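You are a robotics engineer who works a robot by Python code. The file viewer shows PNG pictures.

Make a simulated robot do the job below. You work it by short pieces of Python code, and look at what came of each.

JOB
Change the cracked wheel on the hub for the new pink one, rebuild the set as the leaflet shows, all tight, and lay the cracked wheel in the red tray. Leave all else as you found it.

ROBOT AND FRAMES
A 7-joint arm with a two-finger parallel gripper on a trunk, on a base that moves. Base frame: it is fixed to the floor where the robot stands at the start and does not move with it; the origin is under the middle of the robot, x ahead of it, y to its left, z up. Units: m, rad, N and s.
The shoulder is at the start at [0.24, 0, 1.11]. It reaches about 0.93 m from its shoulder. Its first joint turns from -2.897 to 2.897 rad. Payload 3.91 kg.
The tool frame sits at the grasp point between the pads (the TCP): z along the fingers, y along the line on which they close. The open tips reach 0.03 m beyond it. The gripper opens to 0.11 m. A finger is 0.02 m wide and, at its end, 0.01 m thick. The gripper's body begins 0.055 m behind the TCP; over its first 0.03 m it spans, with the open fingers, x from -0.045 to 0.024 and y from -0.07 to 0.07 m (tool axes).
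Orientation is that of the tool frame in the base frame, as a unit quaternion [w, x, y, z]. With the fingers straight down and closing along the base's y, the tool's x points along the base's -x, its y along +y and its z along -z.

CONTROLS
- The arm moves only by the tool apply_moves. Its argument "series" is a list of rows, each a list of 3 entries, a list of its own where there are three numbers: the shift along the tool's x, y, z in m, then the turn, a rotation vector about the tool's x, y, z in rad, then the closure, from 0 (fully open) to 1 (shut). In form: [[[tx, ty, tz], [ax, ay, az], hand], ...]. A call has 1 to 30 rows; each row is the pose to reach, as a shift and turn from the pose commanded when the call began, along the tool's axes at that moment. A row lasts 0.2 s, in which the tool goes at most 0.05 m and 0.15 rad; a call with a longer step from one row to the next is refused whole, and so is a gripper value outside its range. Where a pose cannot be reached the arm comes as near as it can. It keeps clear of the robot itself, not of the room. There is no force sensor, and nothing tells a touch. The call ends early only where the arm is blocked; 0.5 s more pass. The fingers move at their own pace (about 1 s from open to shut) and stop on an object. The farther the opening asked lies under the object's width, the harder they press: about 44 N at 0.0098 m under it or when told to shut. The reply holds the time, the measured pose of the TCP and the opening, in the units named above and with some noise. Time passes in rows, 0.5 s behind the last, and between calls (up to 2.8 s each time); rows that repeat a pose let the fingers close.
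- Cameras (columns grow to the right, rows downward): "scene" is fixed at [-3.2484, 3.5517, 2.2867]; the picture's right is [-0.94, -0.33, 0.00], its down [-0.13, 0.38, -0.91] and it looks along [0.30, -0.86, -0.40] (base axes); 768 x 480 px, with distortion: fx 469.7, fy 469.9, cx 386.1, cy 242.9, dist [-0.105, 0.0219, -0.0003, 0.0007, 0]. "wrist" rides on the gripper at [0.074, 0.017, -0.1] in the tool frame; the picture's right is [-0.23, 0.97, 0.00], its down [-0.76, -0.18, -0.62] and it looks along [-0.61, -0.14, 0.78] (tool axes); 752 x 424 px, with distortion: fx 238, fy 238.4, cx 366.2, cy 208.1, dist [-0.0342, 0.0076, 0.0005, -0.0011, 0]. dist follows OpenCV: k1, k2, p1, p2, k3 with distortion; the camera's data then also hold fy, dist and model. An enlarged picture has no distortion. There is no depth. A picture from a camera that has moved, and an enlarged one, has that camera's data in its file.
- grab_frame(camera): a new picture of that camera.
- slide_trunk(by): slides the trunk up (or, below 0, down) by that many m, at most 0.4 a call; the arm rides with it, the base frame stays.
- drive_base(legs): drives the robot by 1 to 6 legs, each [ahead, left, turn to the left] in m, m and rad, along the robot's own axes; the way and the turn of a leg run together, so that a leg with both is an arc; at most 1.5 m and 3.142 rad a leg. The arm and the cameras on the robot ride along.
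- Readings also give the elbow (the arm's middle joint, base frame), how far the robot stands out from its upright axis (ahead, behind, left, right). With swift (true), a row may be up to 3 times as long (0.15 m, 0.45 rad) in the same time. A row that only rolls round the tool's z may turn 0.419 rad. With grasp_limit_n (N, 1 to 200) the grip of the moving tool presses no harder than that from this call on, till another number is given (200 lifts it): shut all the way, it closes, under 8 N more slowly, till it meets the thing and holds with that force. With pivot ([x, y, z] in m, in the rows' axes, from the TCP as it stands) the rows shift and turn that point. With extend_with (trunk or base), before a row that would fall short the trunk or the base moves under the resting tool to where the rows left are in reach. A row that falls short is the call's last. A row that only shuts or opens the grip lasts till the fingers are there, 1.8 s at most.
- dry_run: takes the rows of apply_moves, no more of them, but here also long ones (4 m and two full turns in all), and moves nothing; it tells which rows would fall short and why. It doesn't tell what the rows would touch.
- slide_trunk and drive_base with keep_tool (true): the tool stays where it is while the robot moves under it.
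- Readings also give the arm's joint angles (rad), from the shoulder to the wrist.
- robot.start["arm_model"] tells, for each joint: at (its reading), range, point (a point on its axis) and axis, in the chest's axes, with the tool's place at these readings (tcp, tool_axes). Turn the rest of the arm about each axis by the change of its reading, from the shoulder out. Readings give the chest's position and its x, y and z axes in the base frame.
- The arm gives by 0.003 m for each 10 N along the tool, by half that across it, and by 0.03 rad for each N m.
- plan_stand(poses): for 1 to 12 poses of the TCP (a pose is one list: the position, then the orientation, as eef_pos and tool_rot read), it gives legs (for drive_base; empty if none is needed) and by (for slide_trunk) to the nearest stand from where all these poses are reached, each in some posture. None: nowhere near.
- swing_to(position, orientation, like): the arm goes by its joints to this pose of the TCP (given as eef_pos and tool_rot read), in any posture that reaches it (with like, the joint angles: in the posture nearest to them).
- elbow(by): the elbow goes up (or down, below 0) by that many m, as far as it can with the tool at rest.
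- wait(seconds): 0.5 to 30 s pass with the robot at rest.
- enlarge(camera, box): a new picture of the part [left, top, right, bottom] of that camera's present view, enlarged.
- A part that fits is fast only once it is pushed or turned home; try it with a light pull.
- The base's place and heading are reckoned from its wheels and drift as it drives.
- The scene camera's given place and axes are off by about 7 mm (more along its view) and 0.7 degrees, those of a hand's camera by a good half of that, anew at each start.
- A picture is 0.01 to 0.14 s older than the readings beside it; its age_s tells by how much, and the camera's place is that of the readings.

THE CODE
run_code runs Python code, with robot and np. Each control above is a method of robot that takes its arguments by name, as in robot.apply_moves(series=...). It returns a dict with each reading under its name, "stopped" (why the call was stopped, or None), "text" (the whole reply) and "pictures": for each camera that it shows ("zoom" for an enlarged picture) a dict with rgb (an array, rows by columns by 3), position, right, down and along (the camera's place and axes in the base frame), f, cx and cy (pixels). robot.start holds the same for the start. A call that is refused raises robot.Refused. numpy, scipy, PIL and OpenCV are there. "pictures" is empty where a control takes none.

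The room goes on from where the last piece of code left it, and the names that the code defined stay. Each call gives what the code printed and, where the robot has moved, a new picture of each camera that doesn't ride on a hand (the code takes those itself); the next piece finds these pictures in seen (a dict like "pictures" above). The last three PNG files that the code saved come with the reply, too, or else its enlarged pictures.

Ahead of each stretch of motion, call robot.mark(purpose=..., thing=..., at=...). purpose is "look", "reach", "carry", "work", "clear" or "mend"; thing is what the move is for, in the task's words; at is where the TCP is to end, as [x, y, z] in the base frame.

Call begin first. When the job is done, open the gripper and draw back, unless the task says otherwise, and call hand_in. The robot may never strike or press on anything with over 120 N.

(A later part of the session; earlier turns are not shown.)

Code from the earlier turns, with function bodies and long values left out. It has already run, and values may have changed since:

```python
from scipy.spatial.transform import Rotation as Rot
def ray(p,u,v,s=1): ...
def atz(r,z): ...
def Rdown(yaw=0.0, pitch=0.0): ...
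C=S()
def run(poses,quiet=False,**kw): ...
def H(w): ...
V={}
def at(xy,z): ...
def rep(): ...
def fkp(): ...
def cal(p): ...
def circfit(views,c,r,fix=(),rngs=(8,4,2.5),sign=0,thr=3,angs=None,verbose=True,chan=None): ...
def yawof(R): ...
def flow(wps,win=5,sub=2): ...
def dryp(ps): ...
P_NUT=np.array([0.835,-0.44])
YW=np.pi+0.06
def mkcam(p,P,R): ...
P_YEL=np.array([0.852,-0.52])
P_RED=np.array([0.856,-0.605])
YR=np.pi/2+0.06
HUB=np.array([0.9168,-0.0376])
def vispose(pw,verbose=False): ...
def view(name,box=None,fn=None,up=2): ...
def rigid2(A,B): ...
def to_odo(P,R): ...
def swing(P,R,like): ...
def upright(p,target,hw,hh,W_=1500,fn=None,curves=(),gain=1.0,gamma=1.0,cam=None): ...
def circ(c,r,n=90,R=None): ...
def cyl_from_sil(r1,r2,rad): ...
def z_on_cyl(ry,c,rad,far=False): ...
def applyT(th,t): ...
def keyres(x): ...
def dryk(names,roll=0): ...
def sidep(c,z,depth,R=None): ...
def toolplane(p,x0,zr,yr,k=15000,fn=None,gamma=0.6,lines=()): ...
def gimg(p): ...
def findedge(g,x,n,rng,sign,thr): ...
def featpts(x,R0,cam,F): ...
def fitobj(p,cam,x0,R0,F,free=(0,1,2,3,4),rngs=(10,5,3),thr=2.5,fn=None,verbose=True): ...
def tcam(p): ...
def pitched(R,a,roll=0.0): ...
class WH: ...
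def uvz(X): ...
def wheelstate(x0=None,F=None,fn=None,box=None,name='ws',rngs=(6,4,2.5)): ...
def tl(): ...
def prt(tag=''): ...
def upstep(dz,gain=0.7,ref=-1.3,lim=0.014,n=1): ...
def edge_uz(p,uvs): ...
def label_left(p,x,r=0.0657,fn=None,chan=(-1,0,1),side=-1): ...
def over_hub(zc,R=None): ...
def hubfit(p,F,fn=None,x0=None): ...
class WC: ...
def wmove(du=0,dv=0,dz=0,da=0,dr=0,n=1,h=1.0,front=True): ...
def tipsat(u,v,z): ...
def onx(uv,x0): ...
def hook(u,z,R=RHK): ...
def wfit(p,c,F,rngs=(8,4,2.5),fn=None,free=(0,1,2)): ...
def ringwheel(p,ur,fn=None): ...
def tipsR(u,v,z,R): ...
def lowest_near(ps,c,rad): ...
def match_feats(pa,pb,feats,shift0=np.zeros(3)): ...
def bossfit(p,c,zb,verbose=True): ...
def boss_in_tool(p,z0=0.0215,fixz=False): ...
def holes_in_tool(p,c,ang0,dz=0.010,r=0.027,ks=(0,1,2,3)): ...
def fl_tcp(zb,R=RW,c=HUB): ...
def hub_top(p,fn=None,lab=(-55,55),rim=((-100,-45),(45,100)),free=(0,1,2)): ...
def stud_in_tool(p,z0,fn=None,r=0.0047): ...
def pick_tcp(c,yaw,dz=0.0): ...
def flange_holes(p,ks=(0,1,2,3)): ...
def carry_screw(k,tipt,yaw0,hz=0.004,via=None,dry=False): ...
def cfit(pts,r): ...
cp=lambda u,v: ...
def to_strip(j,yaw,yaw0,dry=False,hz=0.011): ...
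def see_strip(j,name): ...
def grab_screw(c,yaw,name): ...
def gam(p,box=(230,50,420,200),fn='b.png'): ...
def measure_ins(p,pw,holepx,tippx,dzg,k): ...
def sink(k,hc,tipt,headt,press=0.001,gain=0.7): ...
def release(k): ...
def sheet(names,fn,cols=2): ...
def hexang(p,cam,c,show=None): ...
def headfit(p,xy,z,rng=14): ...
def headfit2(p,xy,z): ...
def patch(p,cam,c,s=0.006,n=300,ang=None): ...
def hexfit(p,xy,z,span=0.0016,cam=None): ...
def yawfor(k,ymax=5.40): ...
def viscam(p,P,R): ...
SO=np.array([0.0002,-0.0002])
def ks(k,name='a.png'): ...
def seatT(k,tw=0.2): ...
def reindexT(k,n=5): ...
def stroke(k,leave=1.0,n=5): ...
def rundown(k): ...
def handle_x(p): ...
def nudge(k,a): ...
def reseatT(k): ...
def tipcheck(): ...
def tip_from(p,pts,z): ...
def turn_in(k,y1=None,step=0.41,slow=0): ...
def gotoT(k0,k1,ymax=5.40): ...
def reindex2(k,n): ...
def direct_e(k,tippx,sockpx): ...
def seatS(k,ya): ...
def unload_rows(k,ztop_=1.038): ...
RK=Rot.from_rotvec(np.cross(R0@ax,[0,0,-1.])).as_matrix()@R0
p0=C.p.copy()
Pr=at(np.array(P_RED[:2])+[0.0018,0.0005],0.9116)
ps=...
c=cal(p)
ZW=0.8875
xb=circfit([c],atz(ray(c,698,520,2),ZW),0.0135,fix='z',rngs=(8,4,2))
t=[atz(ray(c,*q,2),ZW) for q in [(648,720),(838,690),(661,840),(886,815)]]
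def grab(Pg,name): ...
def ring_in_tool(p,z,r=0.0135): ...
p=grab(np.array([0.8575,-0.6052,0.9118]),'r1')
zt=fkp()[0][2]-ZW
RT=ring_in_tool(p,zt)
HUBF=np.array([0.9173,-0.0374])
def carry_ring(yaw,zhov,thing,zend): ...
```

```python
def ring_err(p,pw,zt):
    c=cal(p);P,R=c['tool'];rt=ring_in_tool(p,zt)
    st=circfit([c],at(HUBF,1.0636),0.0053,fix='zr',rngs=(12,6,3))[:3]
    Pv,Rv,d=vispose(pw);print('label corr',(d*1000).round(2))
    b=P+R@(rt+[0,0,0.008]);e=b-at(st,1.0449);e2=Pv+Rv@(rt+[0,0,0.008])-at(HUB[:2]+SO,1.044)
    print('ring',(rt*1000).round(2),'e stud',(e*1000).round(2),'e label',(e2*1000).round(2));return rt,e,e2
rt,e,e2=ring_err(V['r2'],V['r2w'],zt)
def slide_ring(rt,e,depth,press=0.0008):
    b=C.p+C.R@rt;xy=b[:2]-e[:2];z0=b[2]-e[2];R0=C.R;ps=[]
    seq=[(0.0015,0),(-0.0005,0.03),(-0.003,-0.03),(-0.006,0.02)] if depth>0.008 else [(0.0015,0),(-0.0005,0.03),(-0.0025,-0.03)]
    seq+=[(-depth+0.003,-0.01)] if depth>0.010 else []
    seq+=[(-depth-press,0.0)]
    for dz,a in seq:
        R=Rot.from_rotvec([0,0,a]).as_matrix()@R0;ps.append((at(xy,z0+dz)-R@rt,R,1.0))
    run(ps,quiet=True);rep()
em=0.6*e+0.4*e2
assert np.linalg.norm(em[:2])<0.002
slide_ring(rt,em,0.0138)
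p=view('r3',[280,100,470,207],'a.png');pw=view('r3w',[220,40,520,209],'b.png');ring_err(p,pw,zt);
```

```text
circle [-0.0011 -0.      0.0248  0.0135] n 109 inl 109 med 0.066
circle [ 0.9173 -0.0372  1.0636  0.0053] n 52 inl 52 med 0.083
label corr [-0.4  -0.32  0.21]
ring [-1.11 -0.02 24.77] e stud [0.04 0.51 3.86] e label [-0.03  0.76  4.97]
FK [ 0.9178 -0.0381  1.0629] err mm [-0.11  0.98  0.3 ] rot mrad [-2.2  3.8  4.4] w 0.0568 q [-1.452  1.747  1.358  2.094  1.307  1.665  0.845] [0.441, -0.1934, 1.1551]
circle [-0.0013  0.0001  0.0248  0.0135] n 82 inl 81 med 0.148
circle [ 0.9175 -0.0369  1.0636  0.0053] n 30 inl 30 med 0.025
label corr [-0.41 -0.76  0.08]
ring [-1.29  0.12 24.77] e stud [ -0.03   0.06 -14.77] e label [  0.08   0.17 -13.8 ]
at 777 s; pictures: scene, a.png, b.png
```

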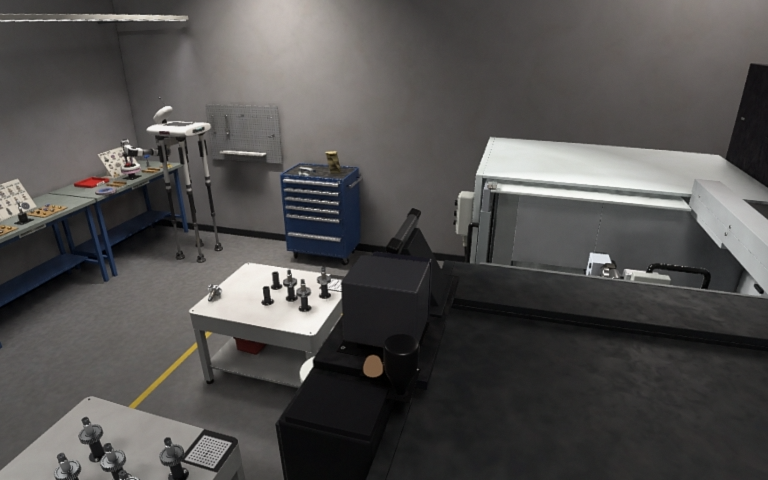

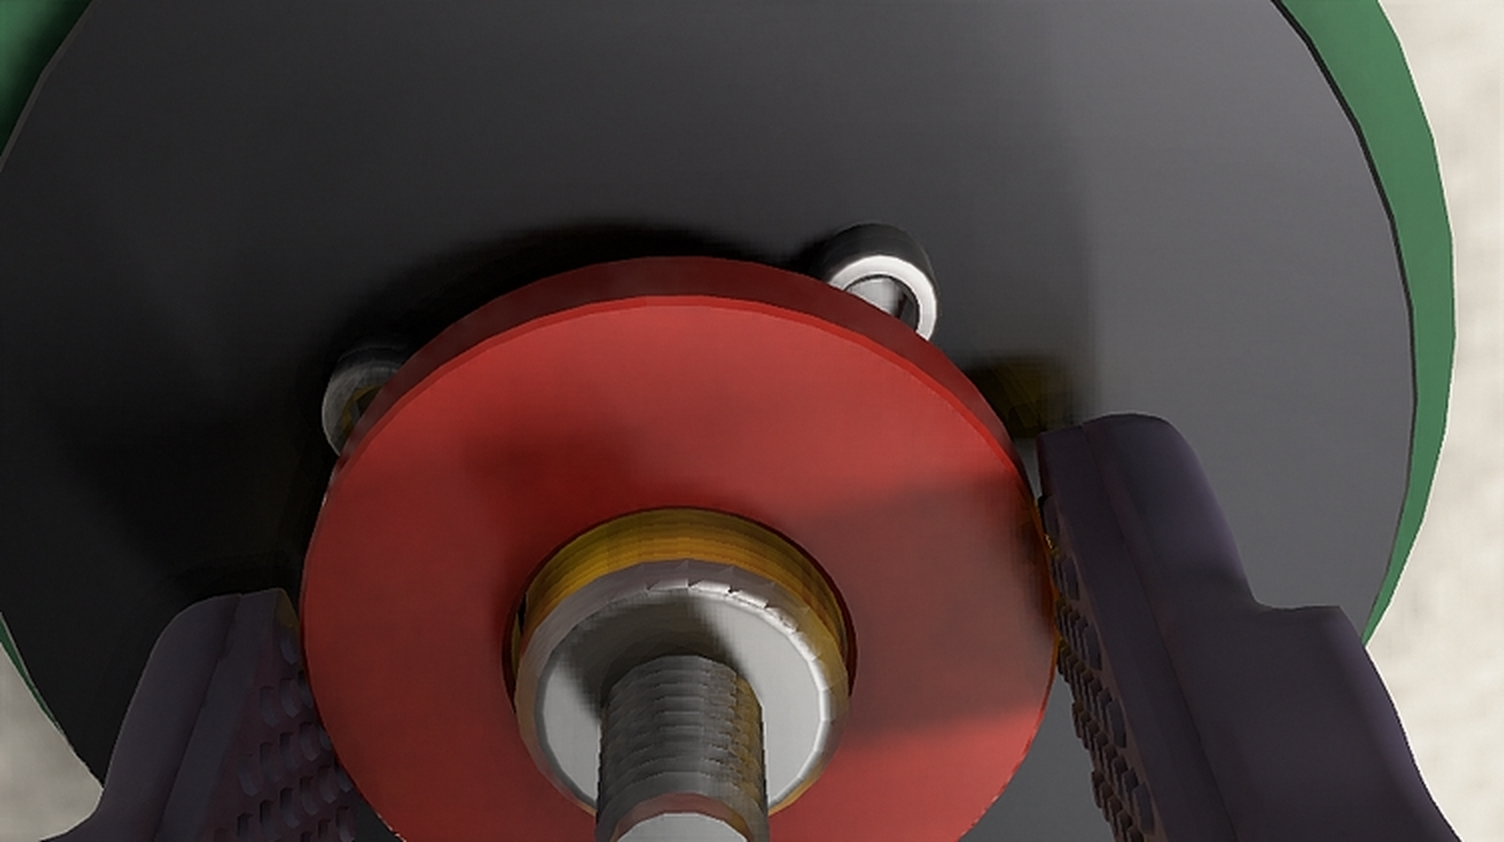

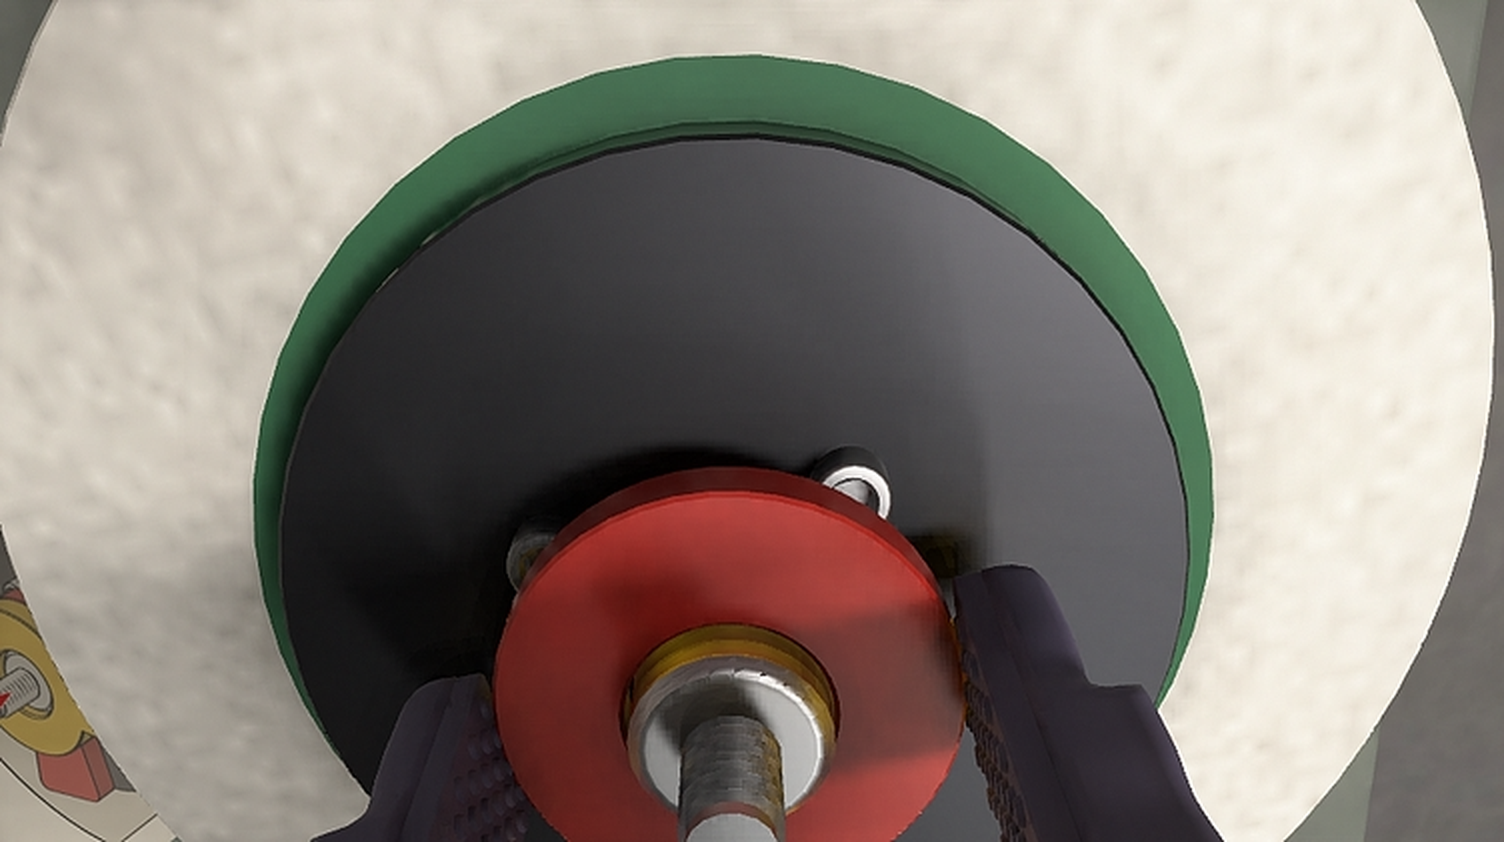

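```python
p0=C.p.copy()
robot.mark(purpose="clear",thing="red weight",at=(p0+[0,0,0.05]).tolist())
run([(p0,C.R,H(0.069))],quiet=True);rep();view('r4',[222,88,530,262],'c.png')
def to_part(xy,z,thing,yaw0,w,hz=0.022):
    p0=C.p.copy();Pr=at(xy,z);d=YW-yaw0
    robot.mark(purpose="reach",thing=thing,at=Pr.tolist())
    ps=flow([(at(p0,p0[2]+0.02),None,None,0.014),(at(p0,1.12),Rdown(yaw0),None,0.03),(np.array([0.89,-0.19,1.11]),Rdown(yaw0+0.35*d),None,0.047),(Pr+[0,0,0.055],Rdown(YW),H(w),0.047),(Pr+[0,0,hz],None,None,0.016)],win=4)
    print([q[0].round(3).tolist() for q in ps]);run(ps);rep()
to_part(np.array(P_YEL)+[0.0015,0.0],0.9118,"yellow weight",YR,0.069)
p=view('ye0',[250,80,500,221],'a.png');c=cal(p)
xb=circfit([c],at(np.array(P_YEL)+[0.001,0],ZW),0.0135,fix='z',rngs=(14,8,4,2))
```

```text
FK [ 0.9178 -0.0381  1.0629] err mm [-0.11  0.98  0.3 ] rot mrad [-2.2  3.8  4.4] w 0.0686 q [-1.452  1.747  1.358  2.094  1.307  1.665  0.845] [0.441, -0.1934, 1.1551]
[[0.918, -0.039, 1.068], [0.918, -0.039, 1.081], [0.918, -0.039, 1.101], [0.915, -0.053, 1.116], [0.909, -0.086, 1.117], [0.902, -0.124, 1.114], [0.895, -0.162, 1.112], [0.889, -0.201, 1.104], [0.884, -0.242, 1.088], [0.88, -0.283, 1.07], [0.875, -0.324, 1.052], [0.871, -0.365, 1.034], [0.866, -0.407, 1.016], [0.861, -0.448, 0.998], [0.857, -0.489, 0.98], [0.854, -0.515, 0.964], [0.853, -0.52, 0.95], [0.853, -0.52, 0.939], [0.853, -0.52, 0.934]]
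t 781.6 cmd [ 0.8535 -0.52    0.9338] dp mm [-4.1 -3.8 -0.1] dr [-0.004 -0.    -0.004] w 0.0686 q [-0.136, 1.826, 1.791, 1.988, 1.421, 1.269, -1.85] cz 1.1557
FK [ 0.8549 -0.5201  0.9329] err mm [ 1.36 -0.06 -0.92] rot mrad [-2.2 -2.1  0.6] w 0.0686 q [-0.136  1.826  1.791  1.988  1.421  1.269 -1.85 ] [0.4414, -0.1944, 1.1557]
circle [ 0.8534 -0.5189  0.8875  0.0134] n 112 inl 112 med 0.028
at 782 s; pictures: scene, c.png, a.png
```

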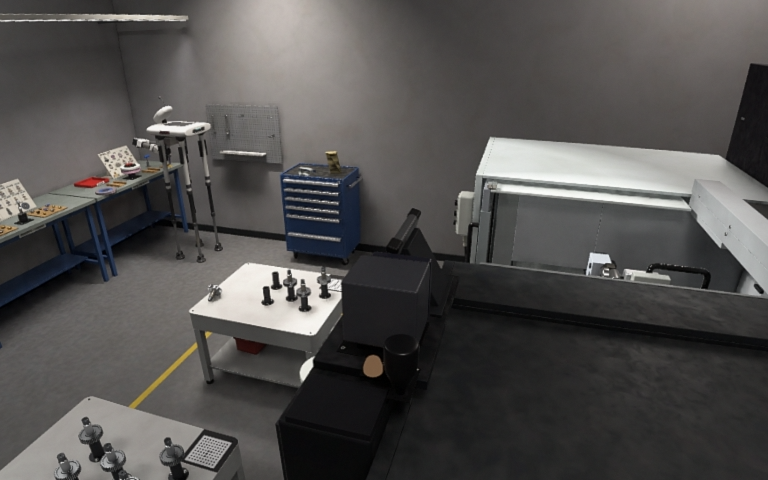

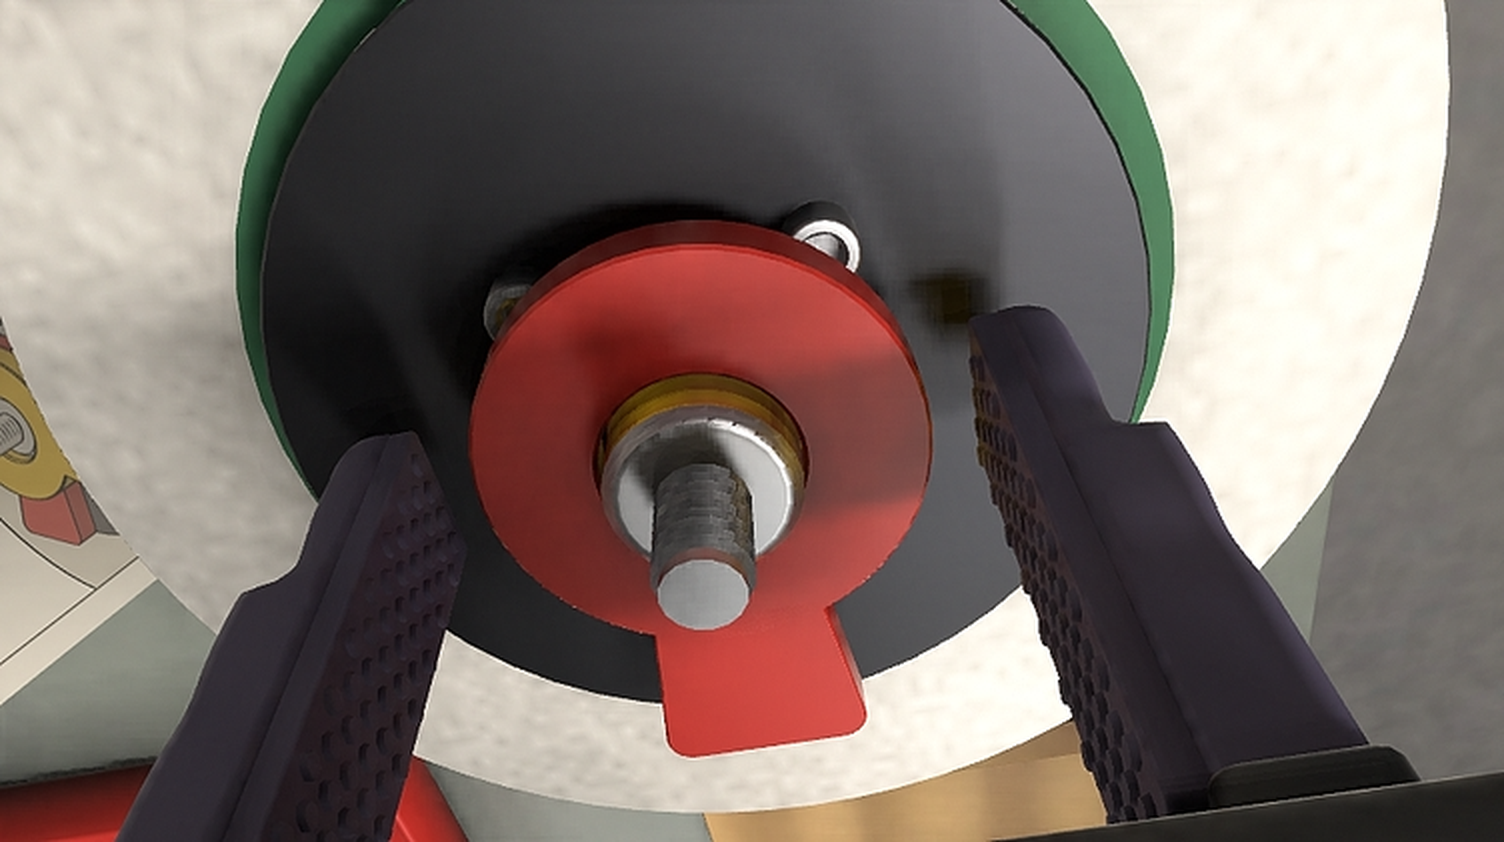

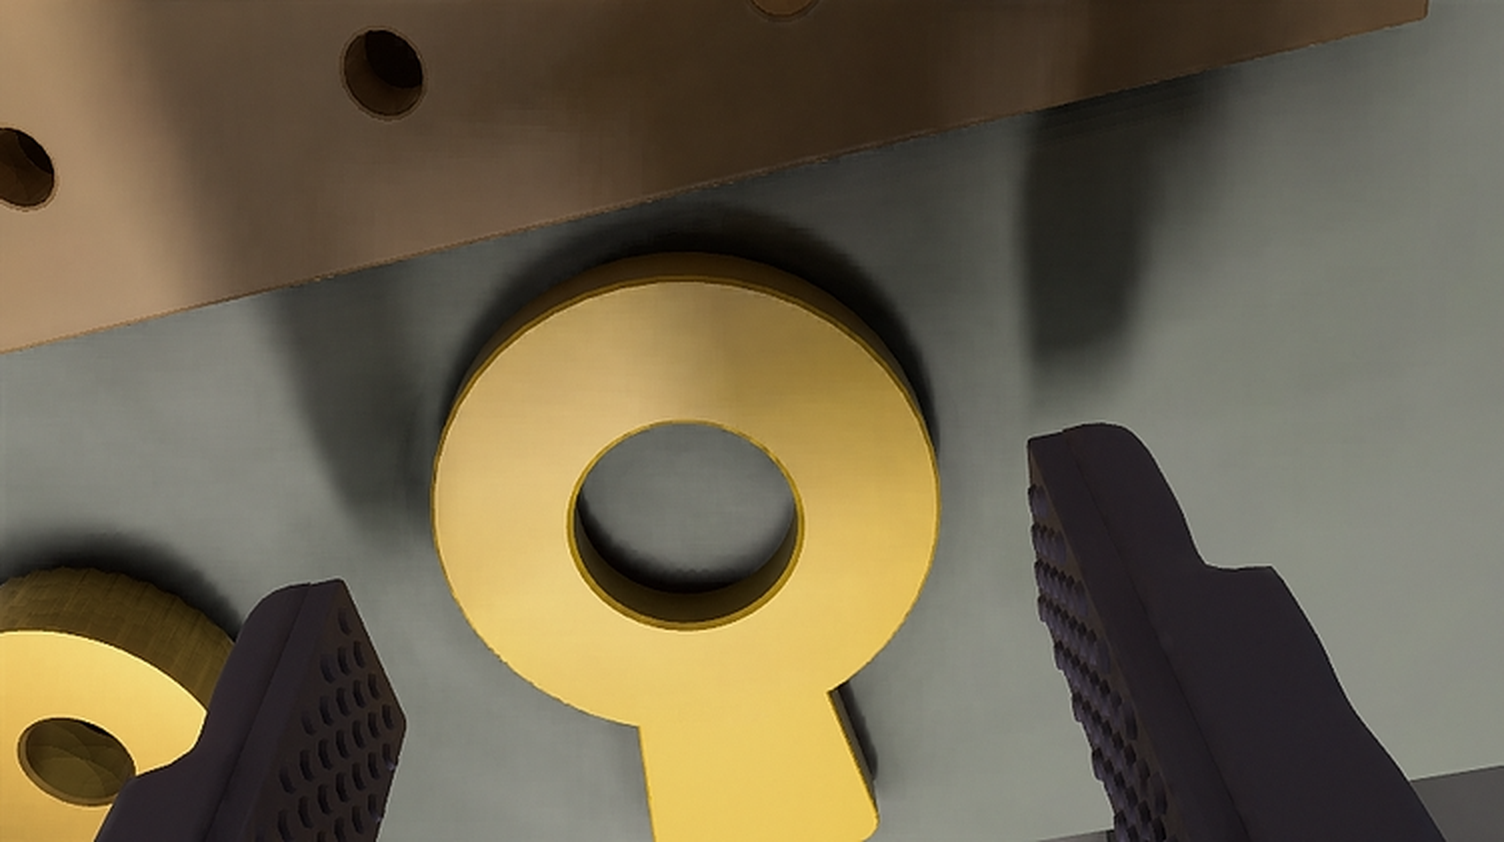

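```python
t=[atz(ray(c,*q,2),ZW) for q in [(639,725),(829,690)]];print(np.degrees(np.arctan2(*(0.5*(t[0]+t[1])-xb[:3])[[1,0]])))
p=grab(np.array([0.8539,-0.5189,0.9122]),'ye1')
zt=fkp()[0][2]-ZW;RT=ring_in_tool(p,zt);print(RT*1000)
assert 0.055<C.r['gripper_width']<0.058 and np.linalg.norm(RT[:2])<0.0025
carry_ring(YW,1.0810,"yellow weight",1.0712)
p=view('ye2',[280,100,470,207],'a.png');pw=view('ye2w',[220,40,520,209])
rt,e,e2=ring_err(p,pw,zt)
```

```text
-176.15566817878465
FK [ 0.854  -0.5193  0.9113] err mm [ 0.75 -0.39 -0.9 ] rot mrad [-4.  -1.5  0.1] w 0.0568 q [-0.127  1.798  1.831  1.988  1.463  1.241 -1.862] [0.4414, -0.1944, 1.1557]
circle [-0.001   0.0001  0.0238  0.0135] n 105 inl 103 med 0.096
[-0.9732  0.0852 23.7989]
[[0.853, -0.519, 0.915], [0.853, -0.519, 0.927], [0.854, -0.514, 0.947], [0.856, -0.489, 0.968], [0.861, -0.449, 0.99], [0.865, -0.409, 1.012], [0.869, -0.369, 1.034], [0.873, -0.33, 1.055], [0.878, -0.29, 1.077], [0.882, -0.25, 1.099], [0.887, -0.211, 1.113], [0.893, -0.174, 1.118], [0.9, -0.138, 1.12], [0.907, -0.101, 1.122], [0.914, -0.065, 1.124], [0.918, -0.042, 1.12], [0.919, -0.037, 1.11], [0.919, -0.037, 1.098], [0.919, -0.037, 1.088], [0.919, -0.037, 1.083], [0.919, -0.037, 1.081]]
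t 788.2 cmd [ 0.9189 -0.0373  1.081 ] dp mm [-3.7 -4.5 -1.5] dr [ 0.004 -0.002 -0.004] w 0.0568 q [-1.447, 1.747, 1.314, 2.082, 1.292, 1.702, -0.724] cz 1.1551
FK [ 0.918  -0.0378  1.0794] err mm [-0.84 -0.58 -1.6 ] rot mrad [ 1.1 -2.7 -0.4] w 0.0568 q [-1.447  1.747  1.314  2.082  1.292  1.702 -0.724] [0.4409, -0.1941, 1.1551]
circle [-0.0009  0.0001  0.0238  0.0135] n 93 inl 91 med 0.072
circle [ 0.9185 -0.0377  1.0636  0.0053] n 84 inl 84 med 0.123
label corr [-0.44 -0.28  0.16]
ring [-0.9   0.07 23.8 ] e stud [-1.29 -0.21  2.7 ] e label [-0.23 -0.41  3.75]
at 788 s; pictures: scene, c.png, a.png
```

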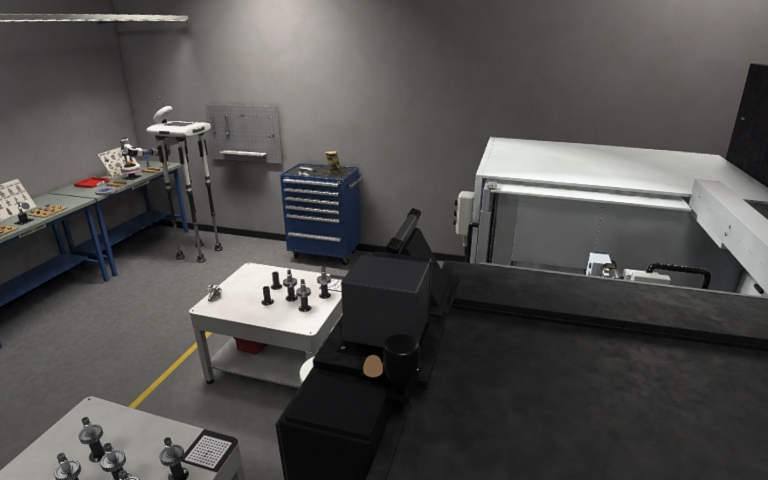

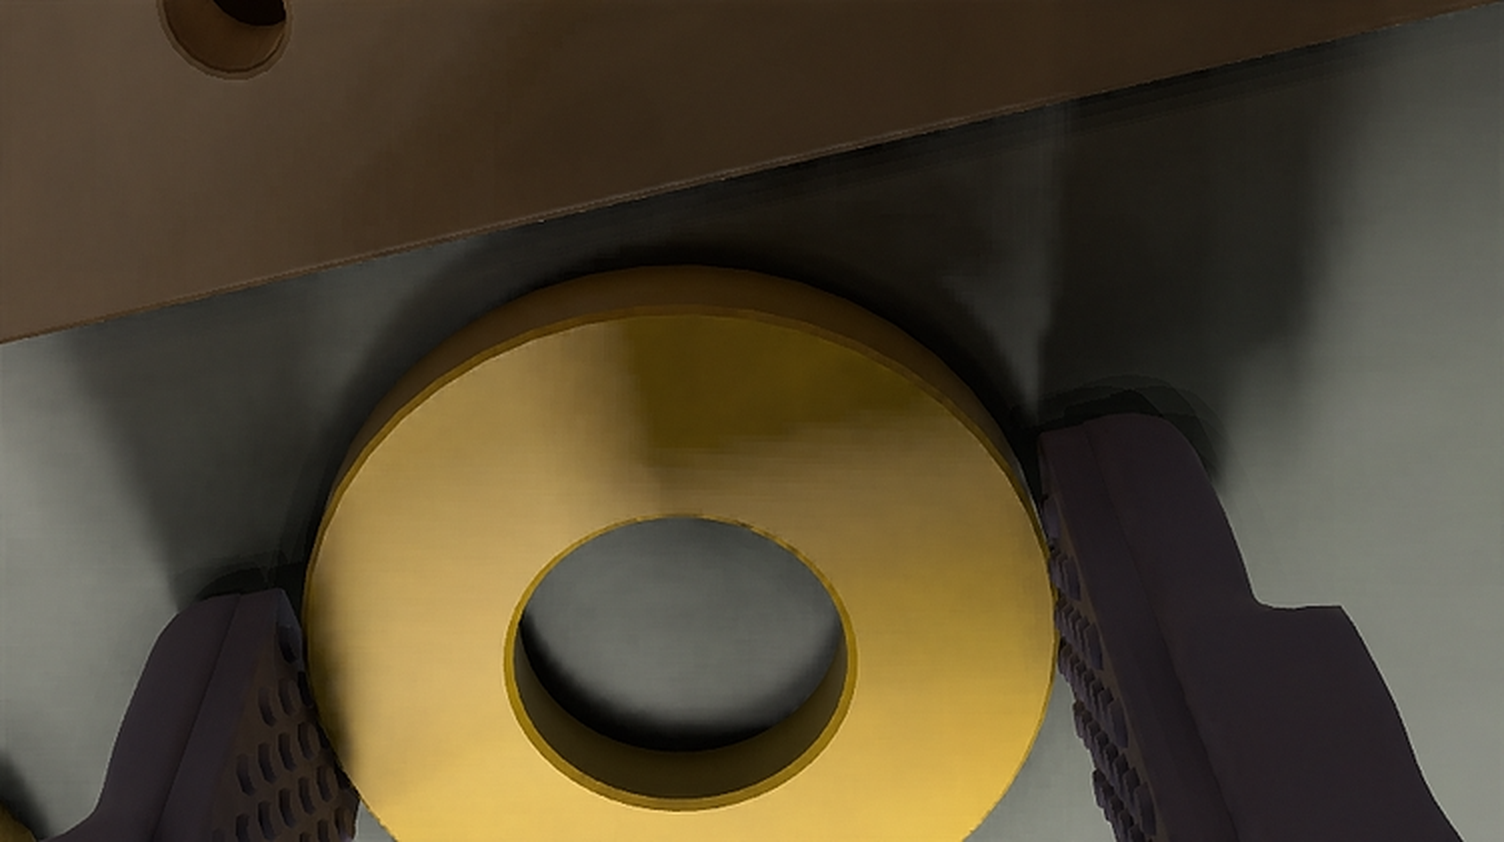

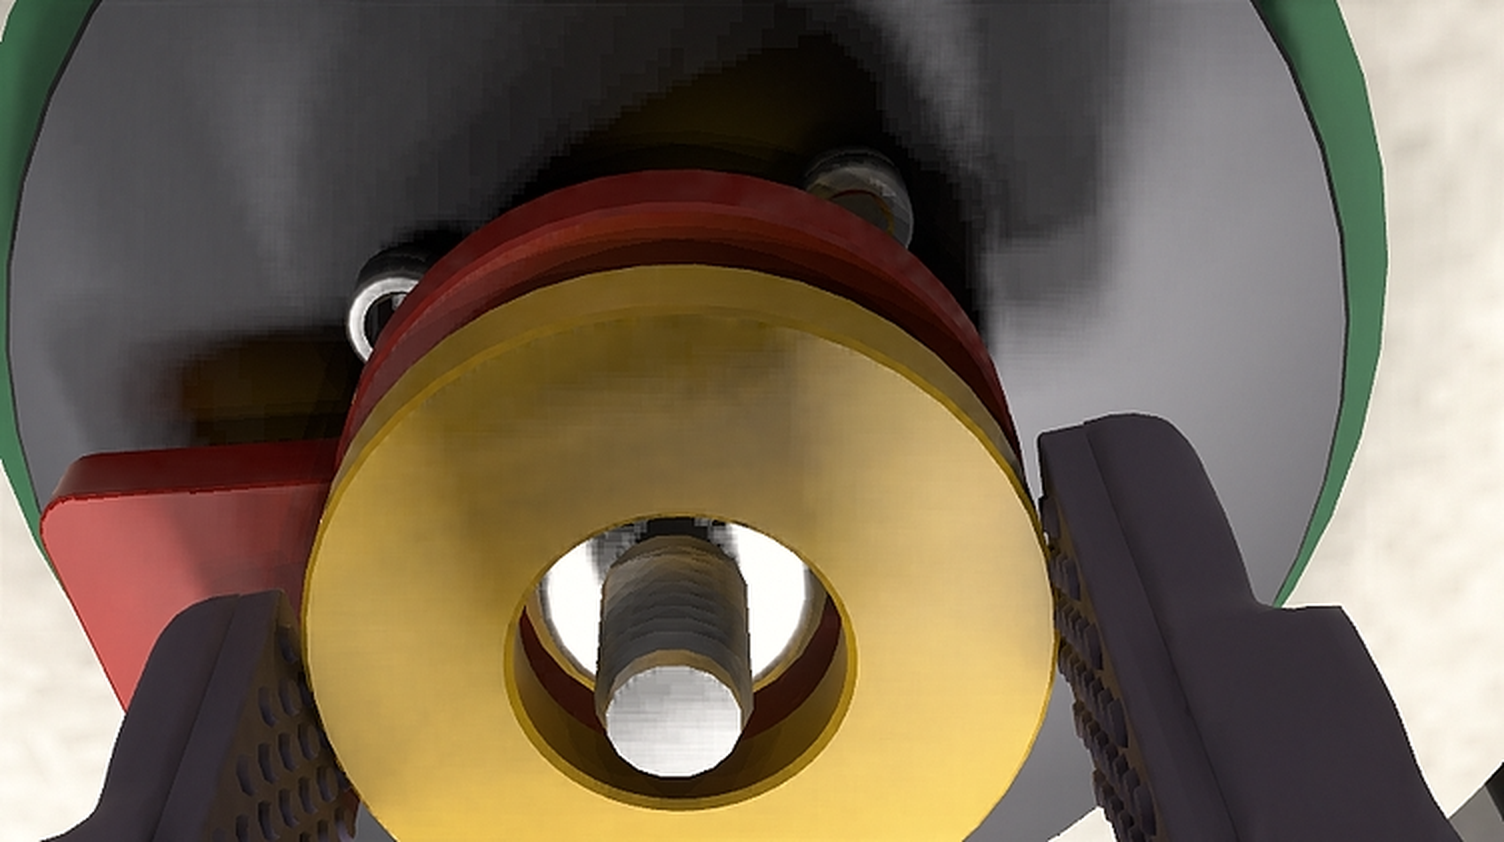

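```python
em=np.r_[0.2*e[:2]+0.8*e2[:2],e2[2]]
slide_ring(rt,em,0.006,press=0.0004)
p=view('ye3',[280,100,470,207],'a.png');pw=view('ye3w',[220,40,520,209]);rt,e,e2=ring_err(p,pw,zt)
if abs(e2[2]+0.006)<0.0008:
    p0=C.p.copy();robot.mark(purpose="clear",thing="yellow weight",at=(p0+[0,0,0.05]).tolist())
    run([(p0,C.R,H(0.069))],quiet=True);rep();view('ye4',[222,88,530,262],'b.png')
for n in ['n1z','n2z','n3z','n4z','n5z','n6z','n7z','n8z','p1z','p2z']: print(n,V[n]['cmd'][0],round(yawof(V[n]['cmd'][1]),3),V[n]['r']['gripper_width'])
sheet(['n1z','n2z','n4z','n6z','n7z','n8z','p1z','p2z'],'c.png')
```

```text
FK [ 0.9191 -0.0367  1.0705] err mm [-0.18  0.23 -0.36] rot mrad [-2.5 -3.8  2. ] w 0.0568 q [-1.449  1.735  1.332  2.086  1.309  1.689 -0.723] [0.4409, -0.1941, 1.1552]
circle [-0.0011  0.      0.0238  0.0135] n 103 inl 102 med 0.132
circle [ 0.9178 -0.0372  1.0636  0.0053] n 56 inl 56 med 0.079
label corr [-0.4  -0.58  0.49]
ring [-1.1   0.04 23.8 ] e stud [ 0.33  0.33 -6.22] e label [ 0.75  0.38 -4.82]
n1z [ 0.9135 -0.0375  1.135 ] -0.2 0.0699
n2z [ 0.9174 -0.0376  1.0795] -0.35 0.0517
n3z [ 0.9174 -0.0378  1.0795] -0.35 0.0391
n4z [ 0.9174 -0.0378  1.0803] 2.45 0.0391
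n5z [ 0.9174 -0.0378  1.0811] -0.983 0.0391
n6z [ 0.9174 -0.0378  1.0846] -0.983 0.0392
n7z [ 0.9174 -0.0378  1.0894] -0.983 0.0388
n8z [ 0.9174 -0.0378  1.0924] -0.983 0.0388
p1z [ 0.835 -0.44   0.917] -3.082 0.0388
p2z [ 0.835  -0.44    0.9112] -3.082 0.0559
at 789 s; pictures: scene, a.png, c.png
```

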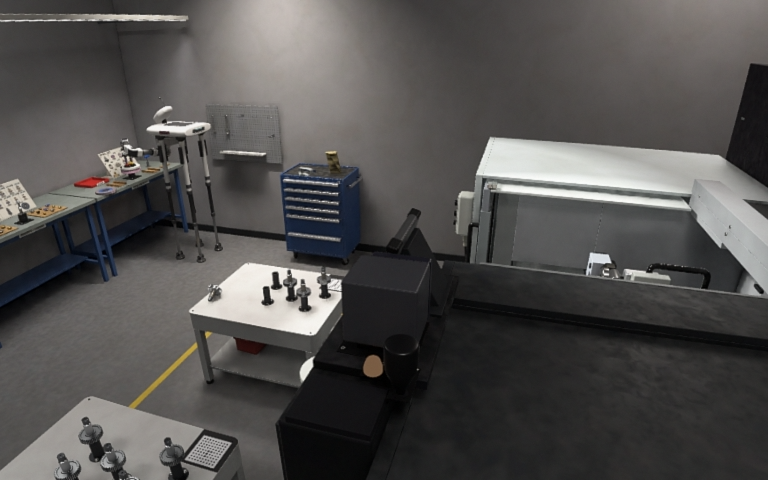

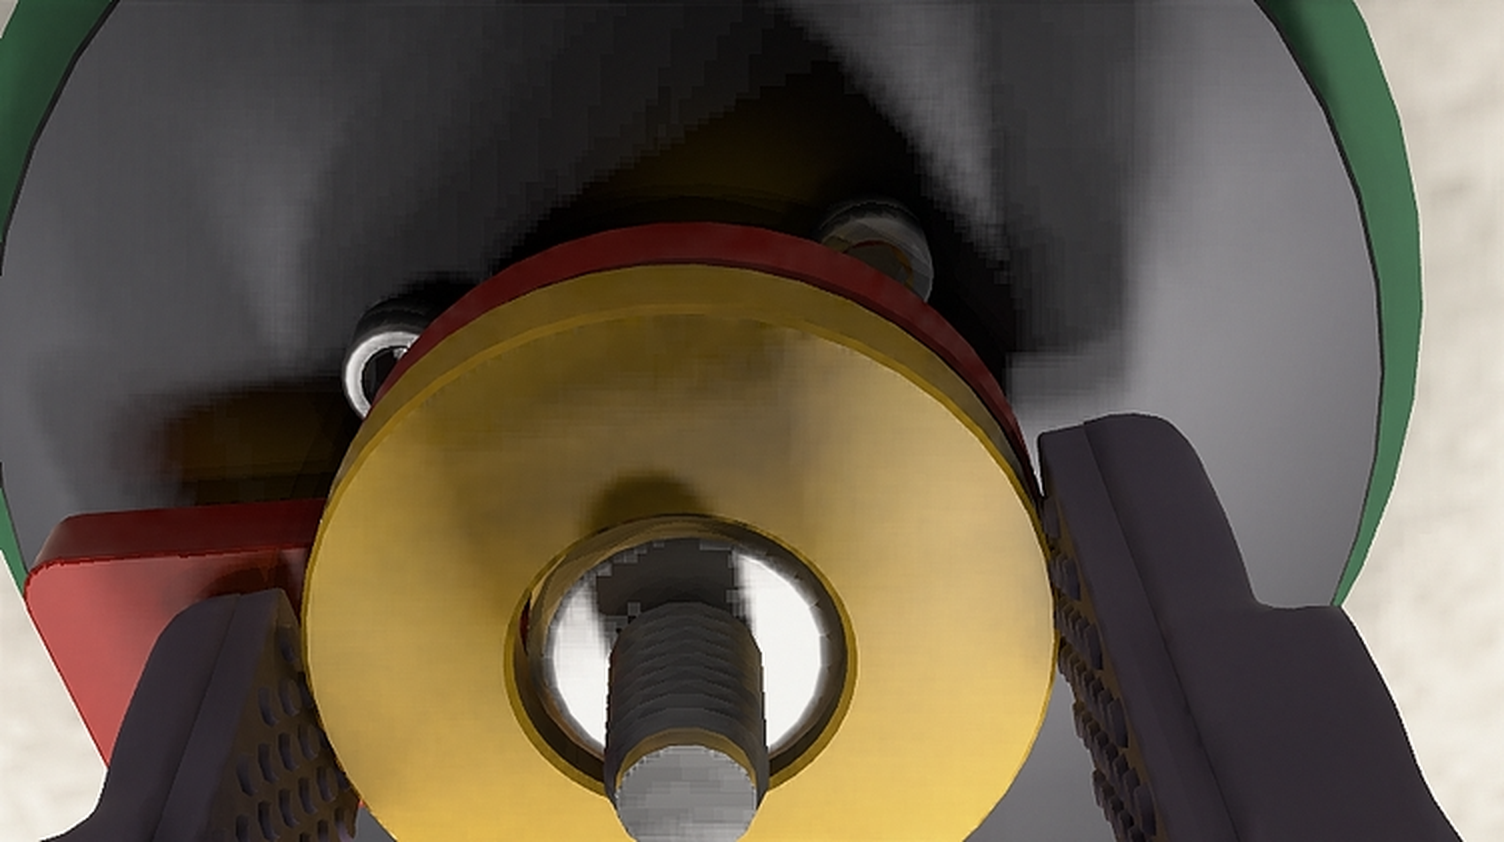

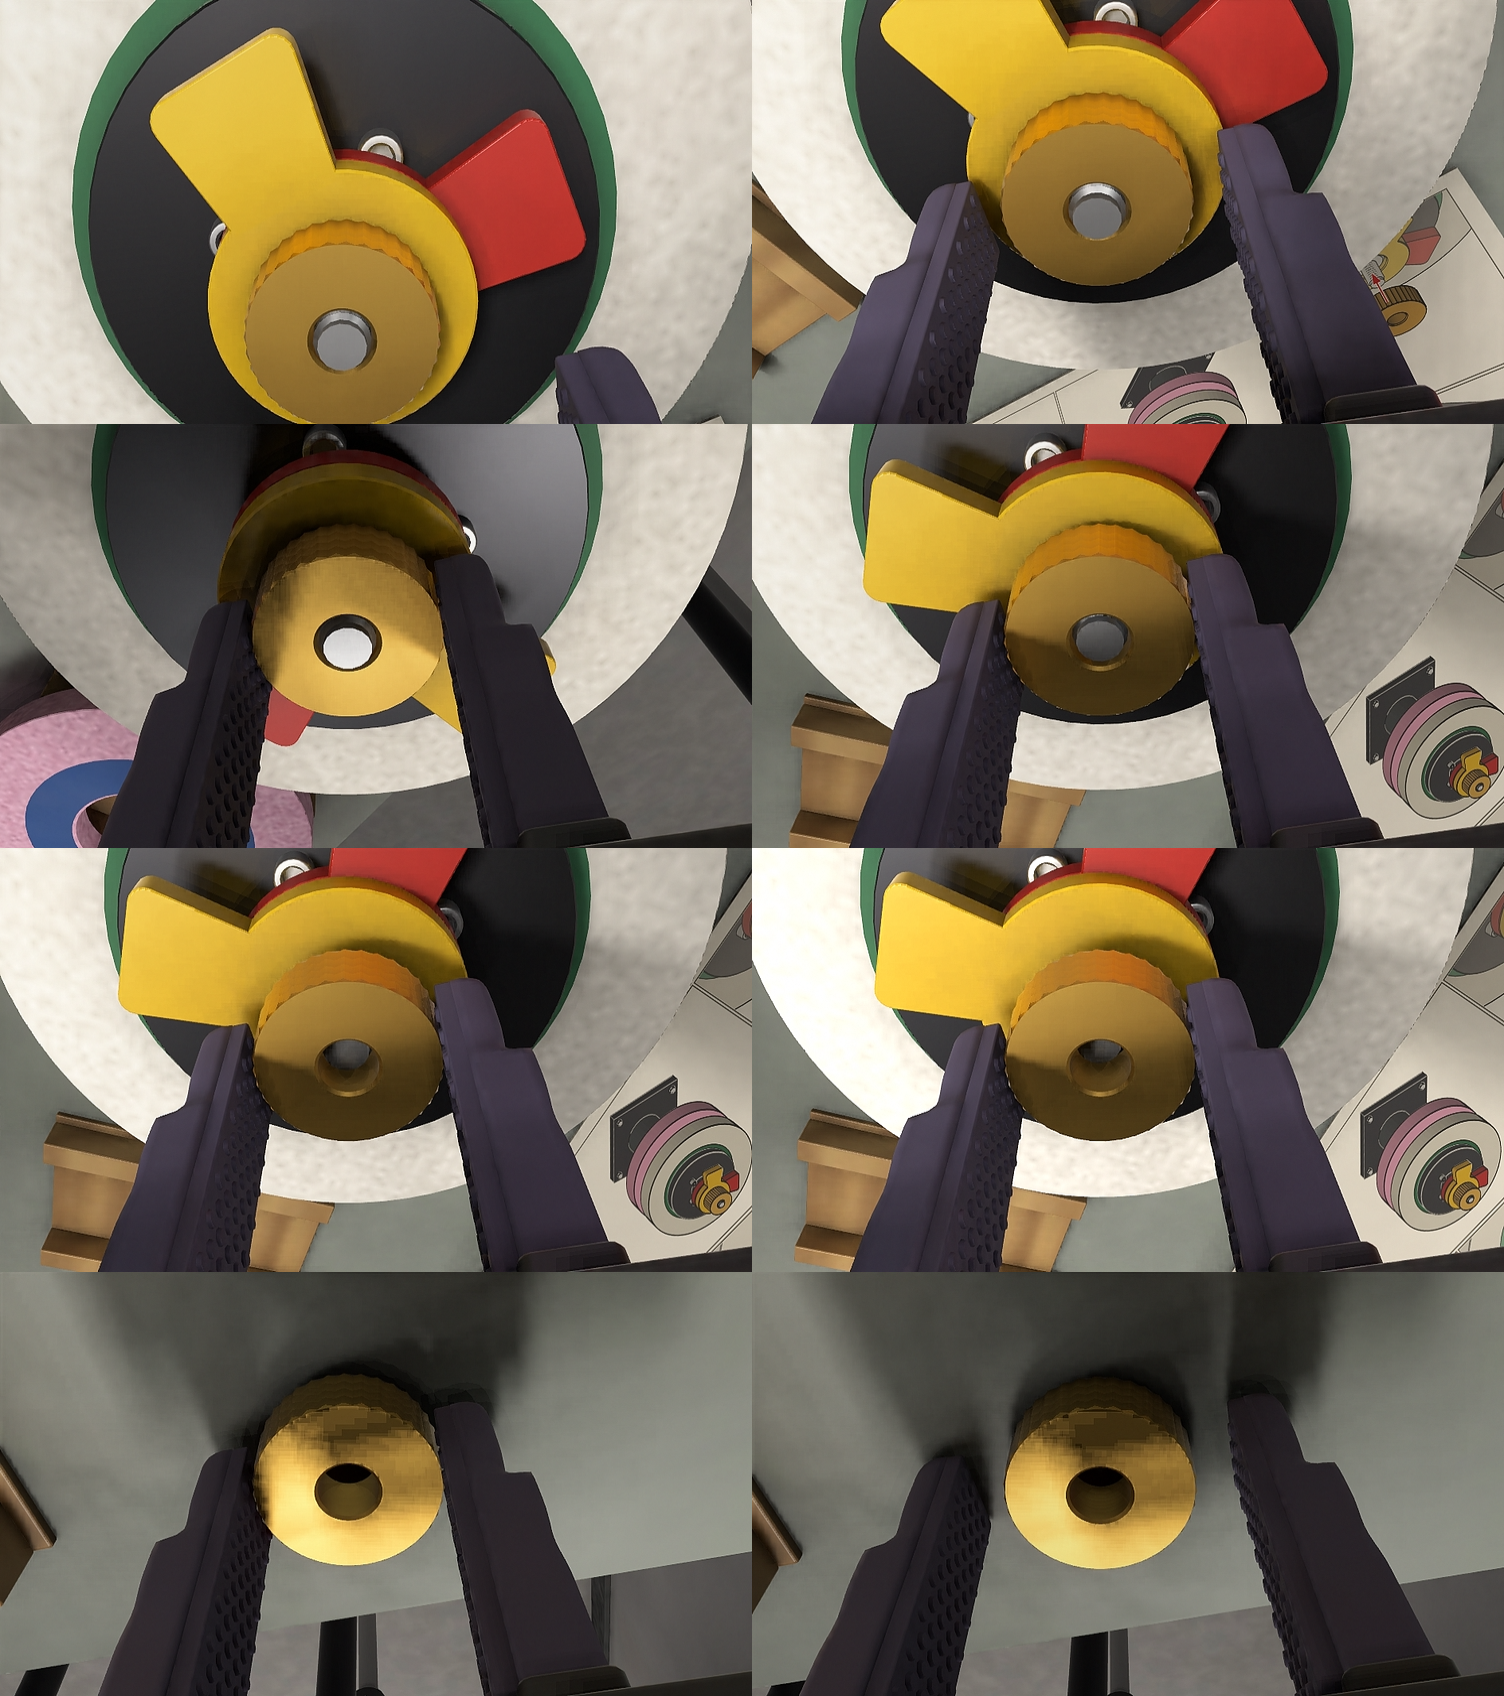

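```python
p0=C.p-[0.0003,0.0002,0.0008]
run([(p0,C.R,1.0)],quiet=True);rep();pw=view('ye3w',[220,40,520,209]);print(vispose(pw)[0])
robot.mark(purpose="clear",thing="yellow weight",at=(p0+[0,0,0.05]).tolist())
run([(p0,C.R,H(0.069))],quiet=True);p=view('ye4',[222,88,530,262],'b.png');pw=view('ye4w',[220,40,520,209])
Pv,Rv,d=vispose(pw);cam=mkcam(p,Pv,Rv);cam.pop('g',None)
print('yellow top',circfit([cam],at(HUB,1.047),0.0284,fix='r',rngs=(8,4,2)))
po=V['y2z'];print('orig',circfit([cal(po)],at(HUB,1.047),0.0284,fix='r',rngs=(8,4,2)))
to_part(np.array(P_NUT)+[0.0015,0.0008],0.9118,"brass nut",YW,0.052,hz=0.028)
p=view('nu0',[280,100,470,207],'a.png');c=cal(p)
xb=circfit([c],at(np.array(P_NUT)+[0.001,0.001],0.8955),0.0068,fix='z',rngs=(14,8,4,2))
```

```text
FK [ 0.9184 -0.037   1.0702] err mm [-0.65  0.05  0.17] rot mrad [-1.8 -3.4  1.1] w 0.0568 q [-1.45   1.735  1.332  2.089  1.309  1.689 -0.724] [0.4408, -0.1941, 1.1552]
[ 0.9184 -0.0374  1.0709]
circle [ 0.9165 -0.0374  1.0461  0.0284] n 94 inl 94 med 0.042
yellow top [ 0.9165 -0.0374  1.0461  0.0284]
circle [ 0.9168 -0.0374  1.0461  0.0284] n 86 inl 86 med 0.129
orig [ 0.9168 -0.0374  1.0462  0.0284]
[[0.919, -0.037, 1.075], [0.919, -0.037, 1.089], [0.918, -0.043, 1.108], [0.913, -0.07, 1.118], [0.905, -0.114, 1.115], [0.896, -0.157, 1.112], [0.888, -0.199, 1.102], [0.88, -0.238, 1.082], [0.871, -0.276, 1.06], [0.863, -0.315, 1.038], [0.855, -0.353, 1.016], [0.847, -0.391, 0.994], [0.84, -0.425, 0.973], [0.836, -0.439, 0.957], [0.836, -0.439, 0.945], [0.836, -0.439, 0.94]]
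t 794.3 cmd [ 0.8365 -0.4392  0.9398] dp mm [-3.8 -5.5 -0.7] dr [ 0.    -0.002 -0.002] w 0.0519 q [-0.375, 1.775, 1.716, 2.218, 1.491, 1.335, -1.869] cz 1.1589
FK [ 0.8362 -0.4399  0.9399] err mm [-0.31 -0.65  0.11] rot mrad [2.  0.7 2.5] w 0.0519 q [-0.375  1.775  1.716  2.218  1.491  1.335 -1.869] [0.4407, -0.1948, 1.1589]
circle [ 0.8366 -0.44    0.8955  0.007 ] n 120 inl 120 med 0.015
at 794 s; pictures: scene, b.png, a.png
```

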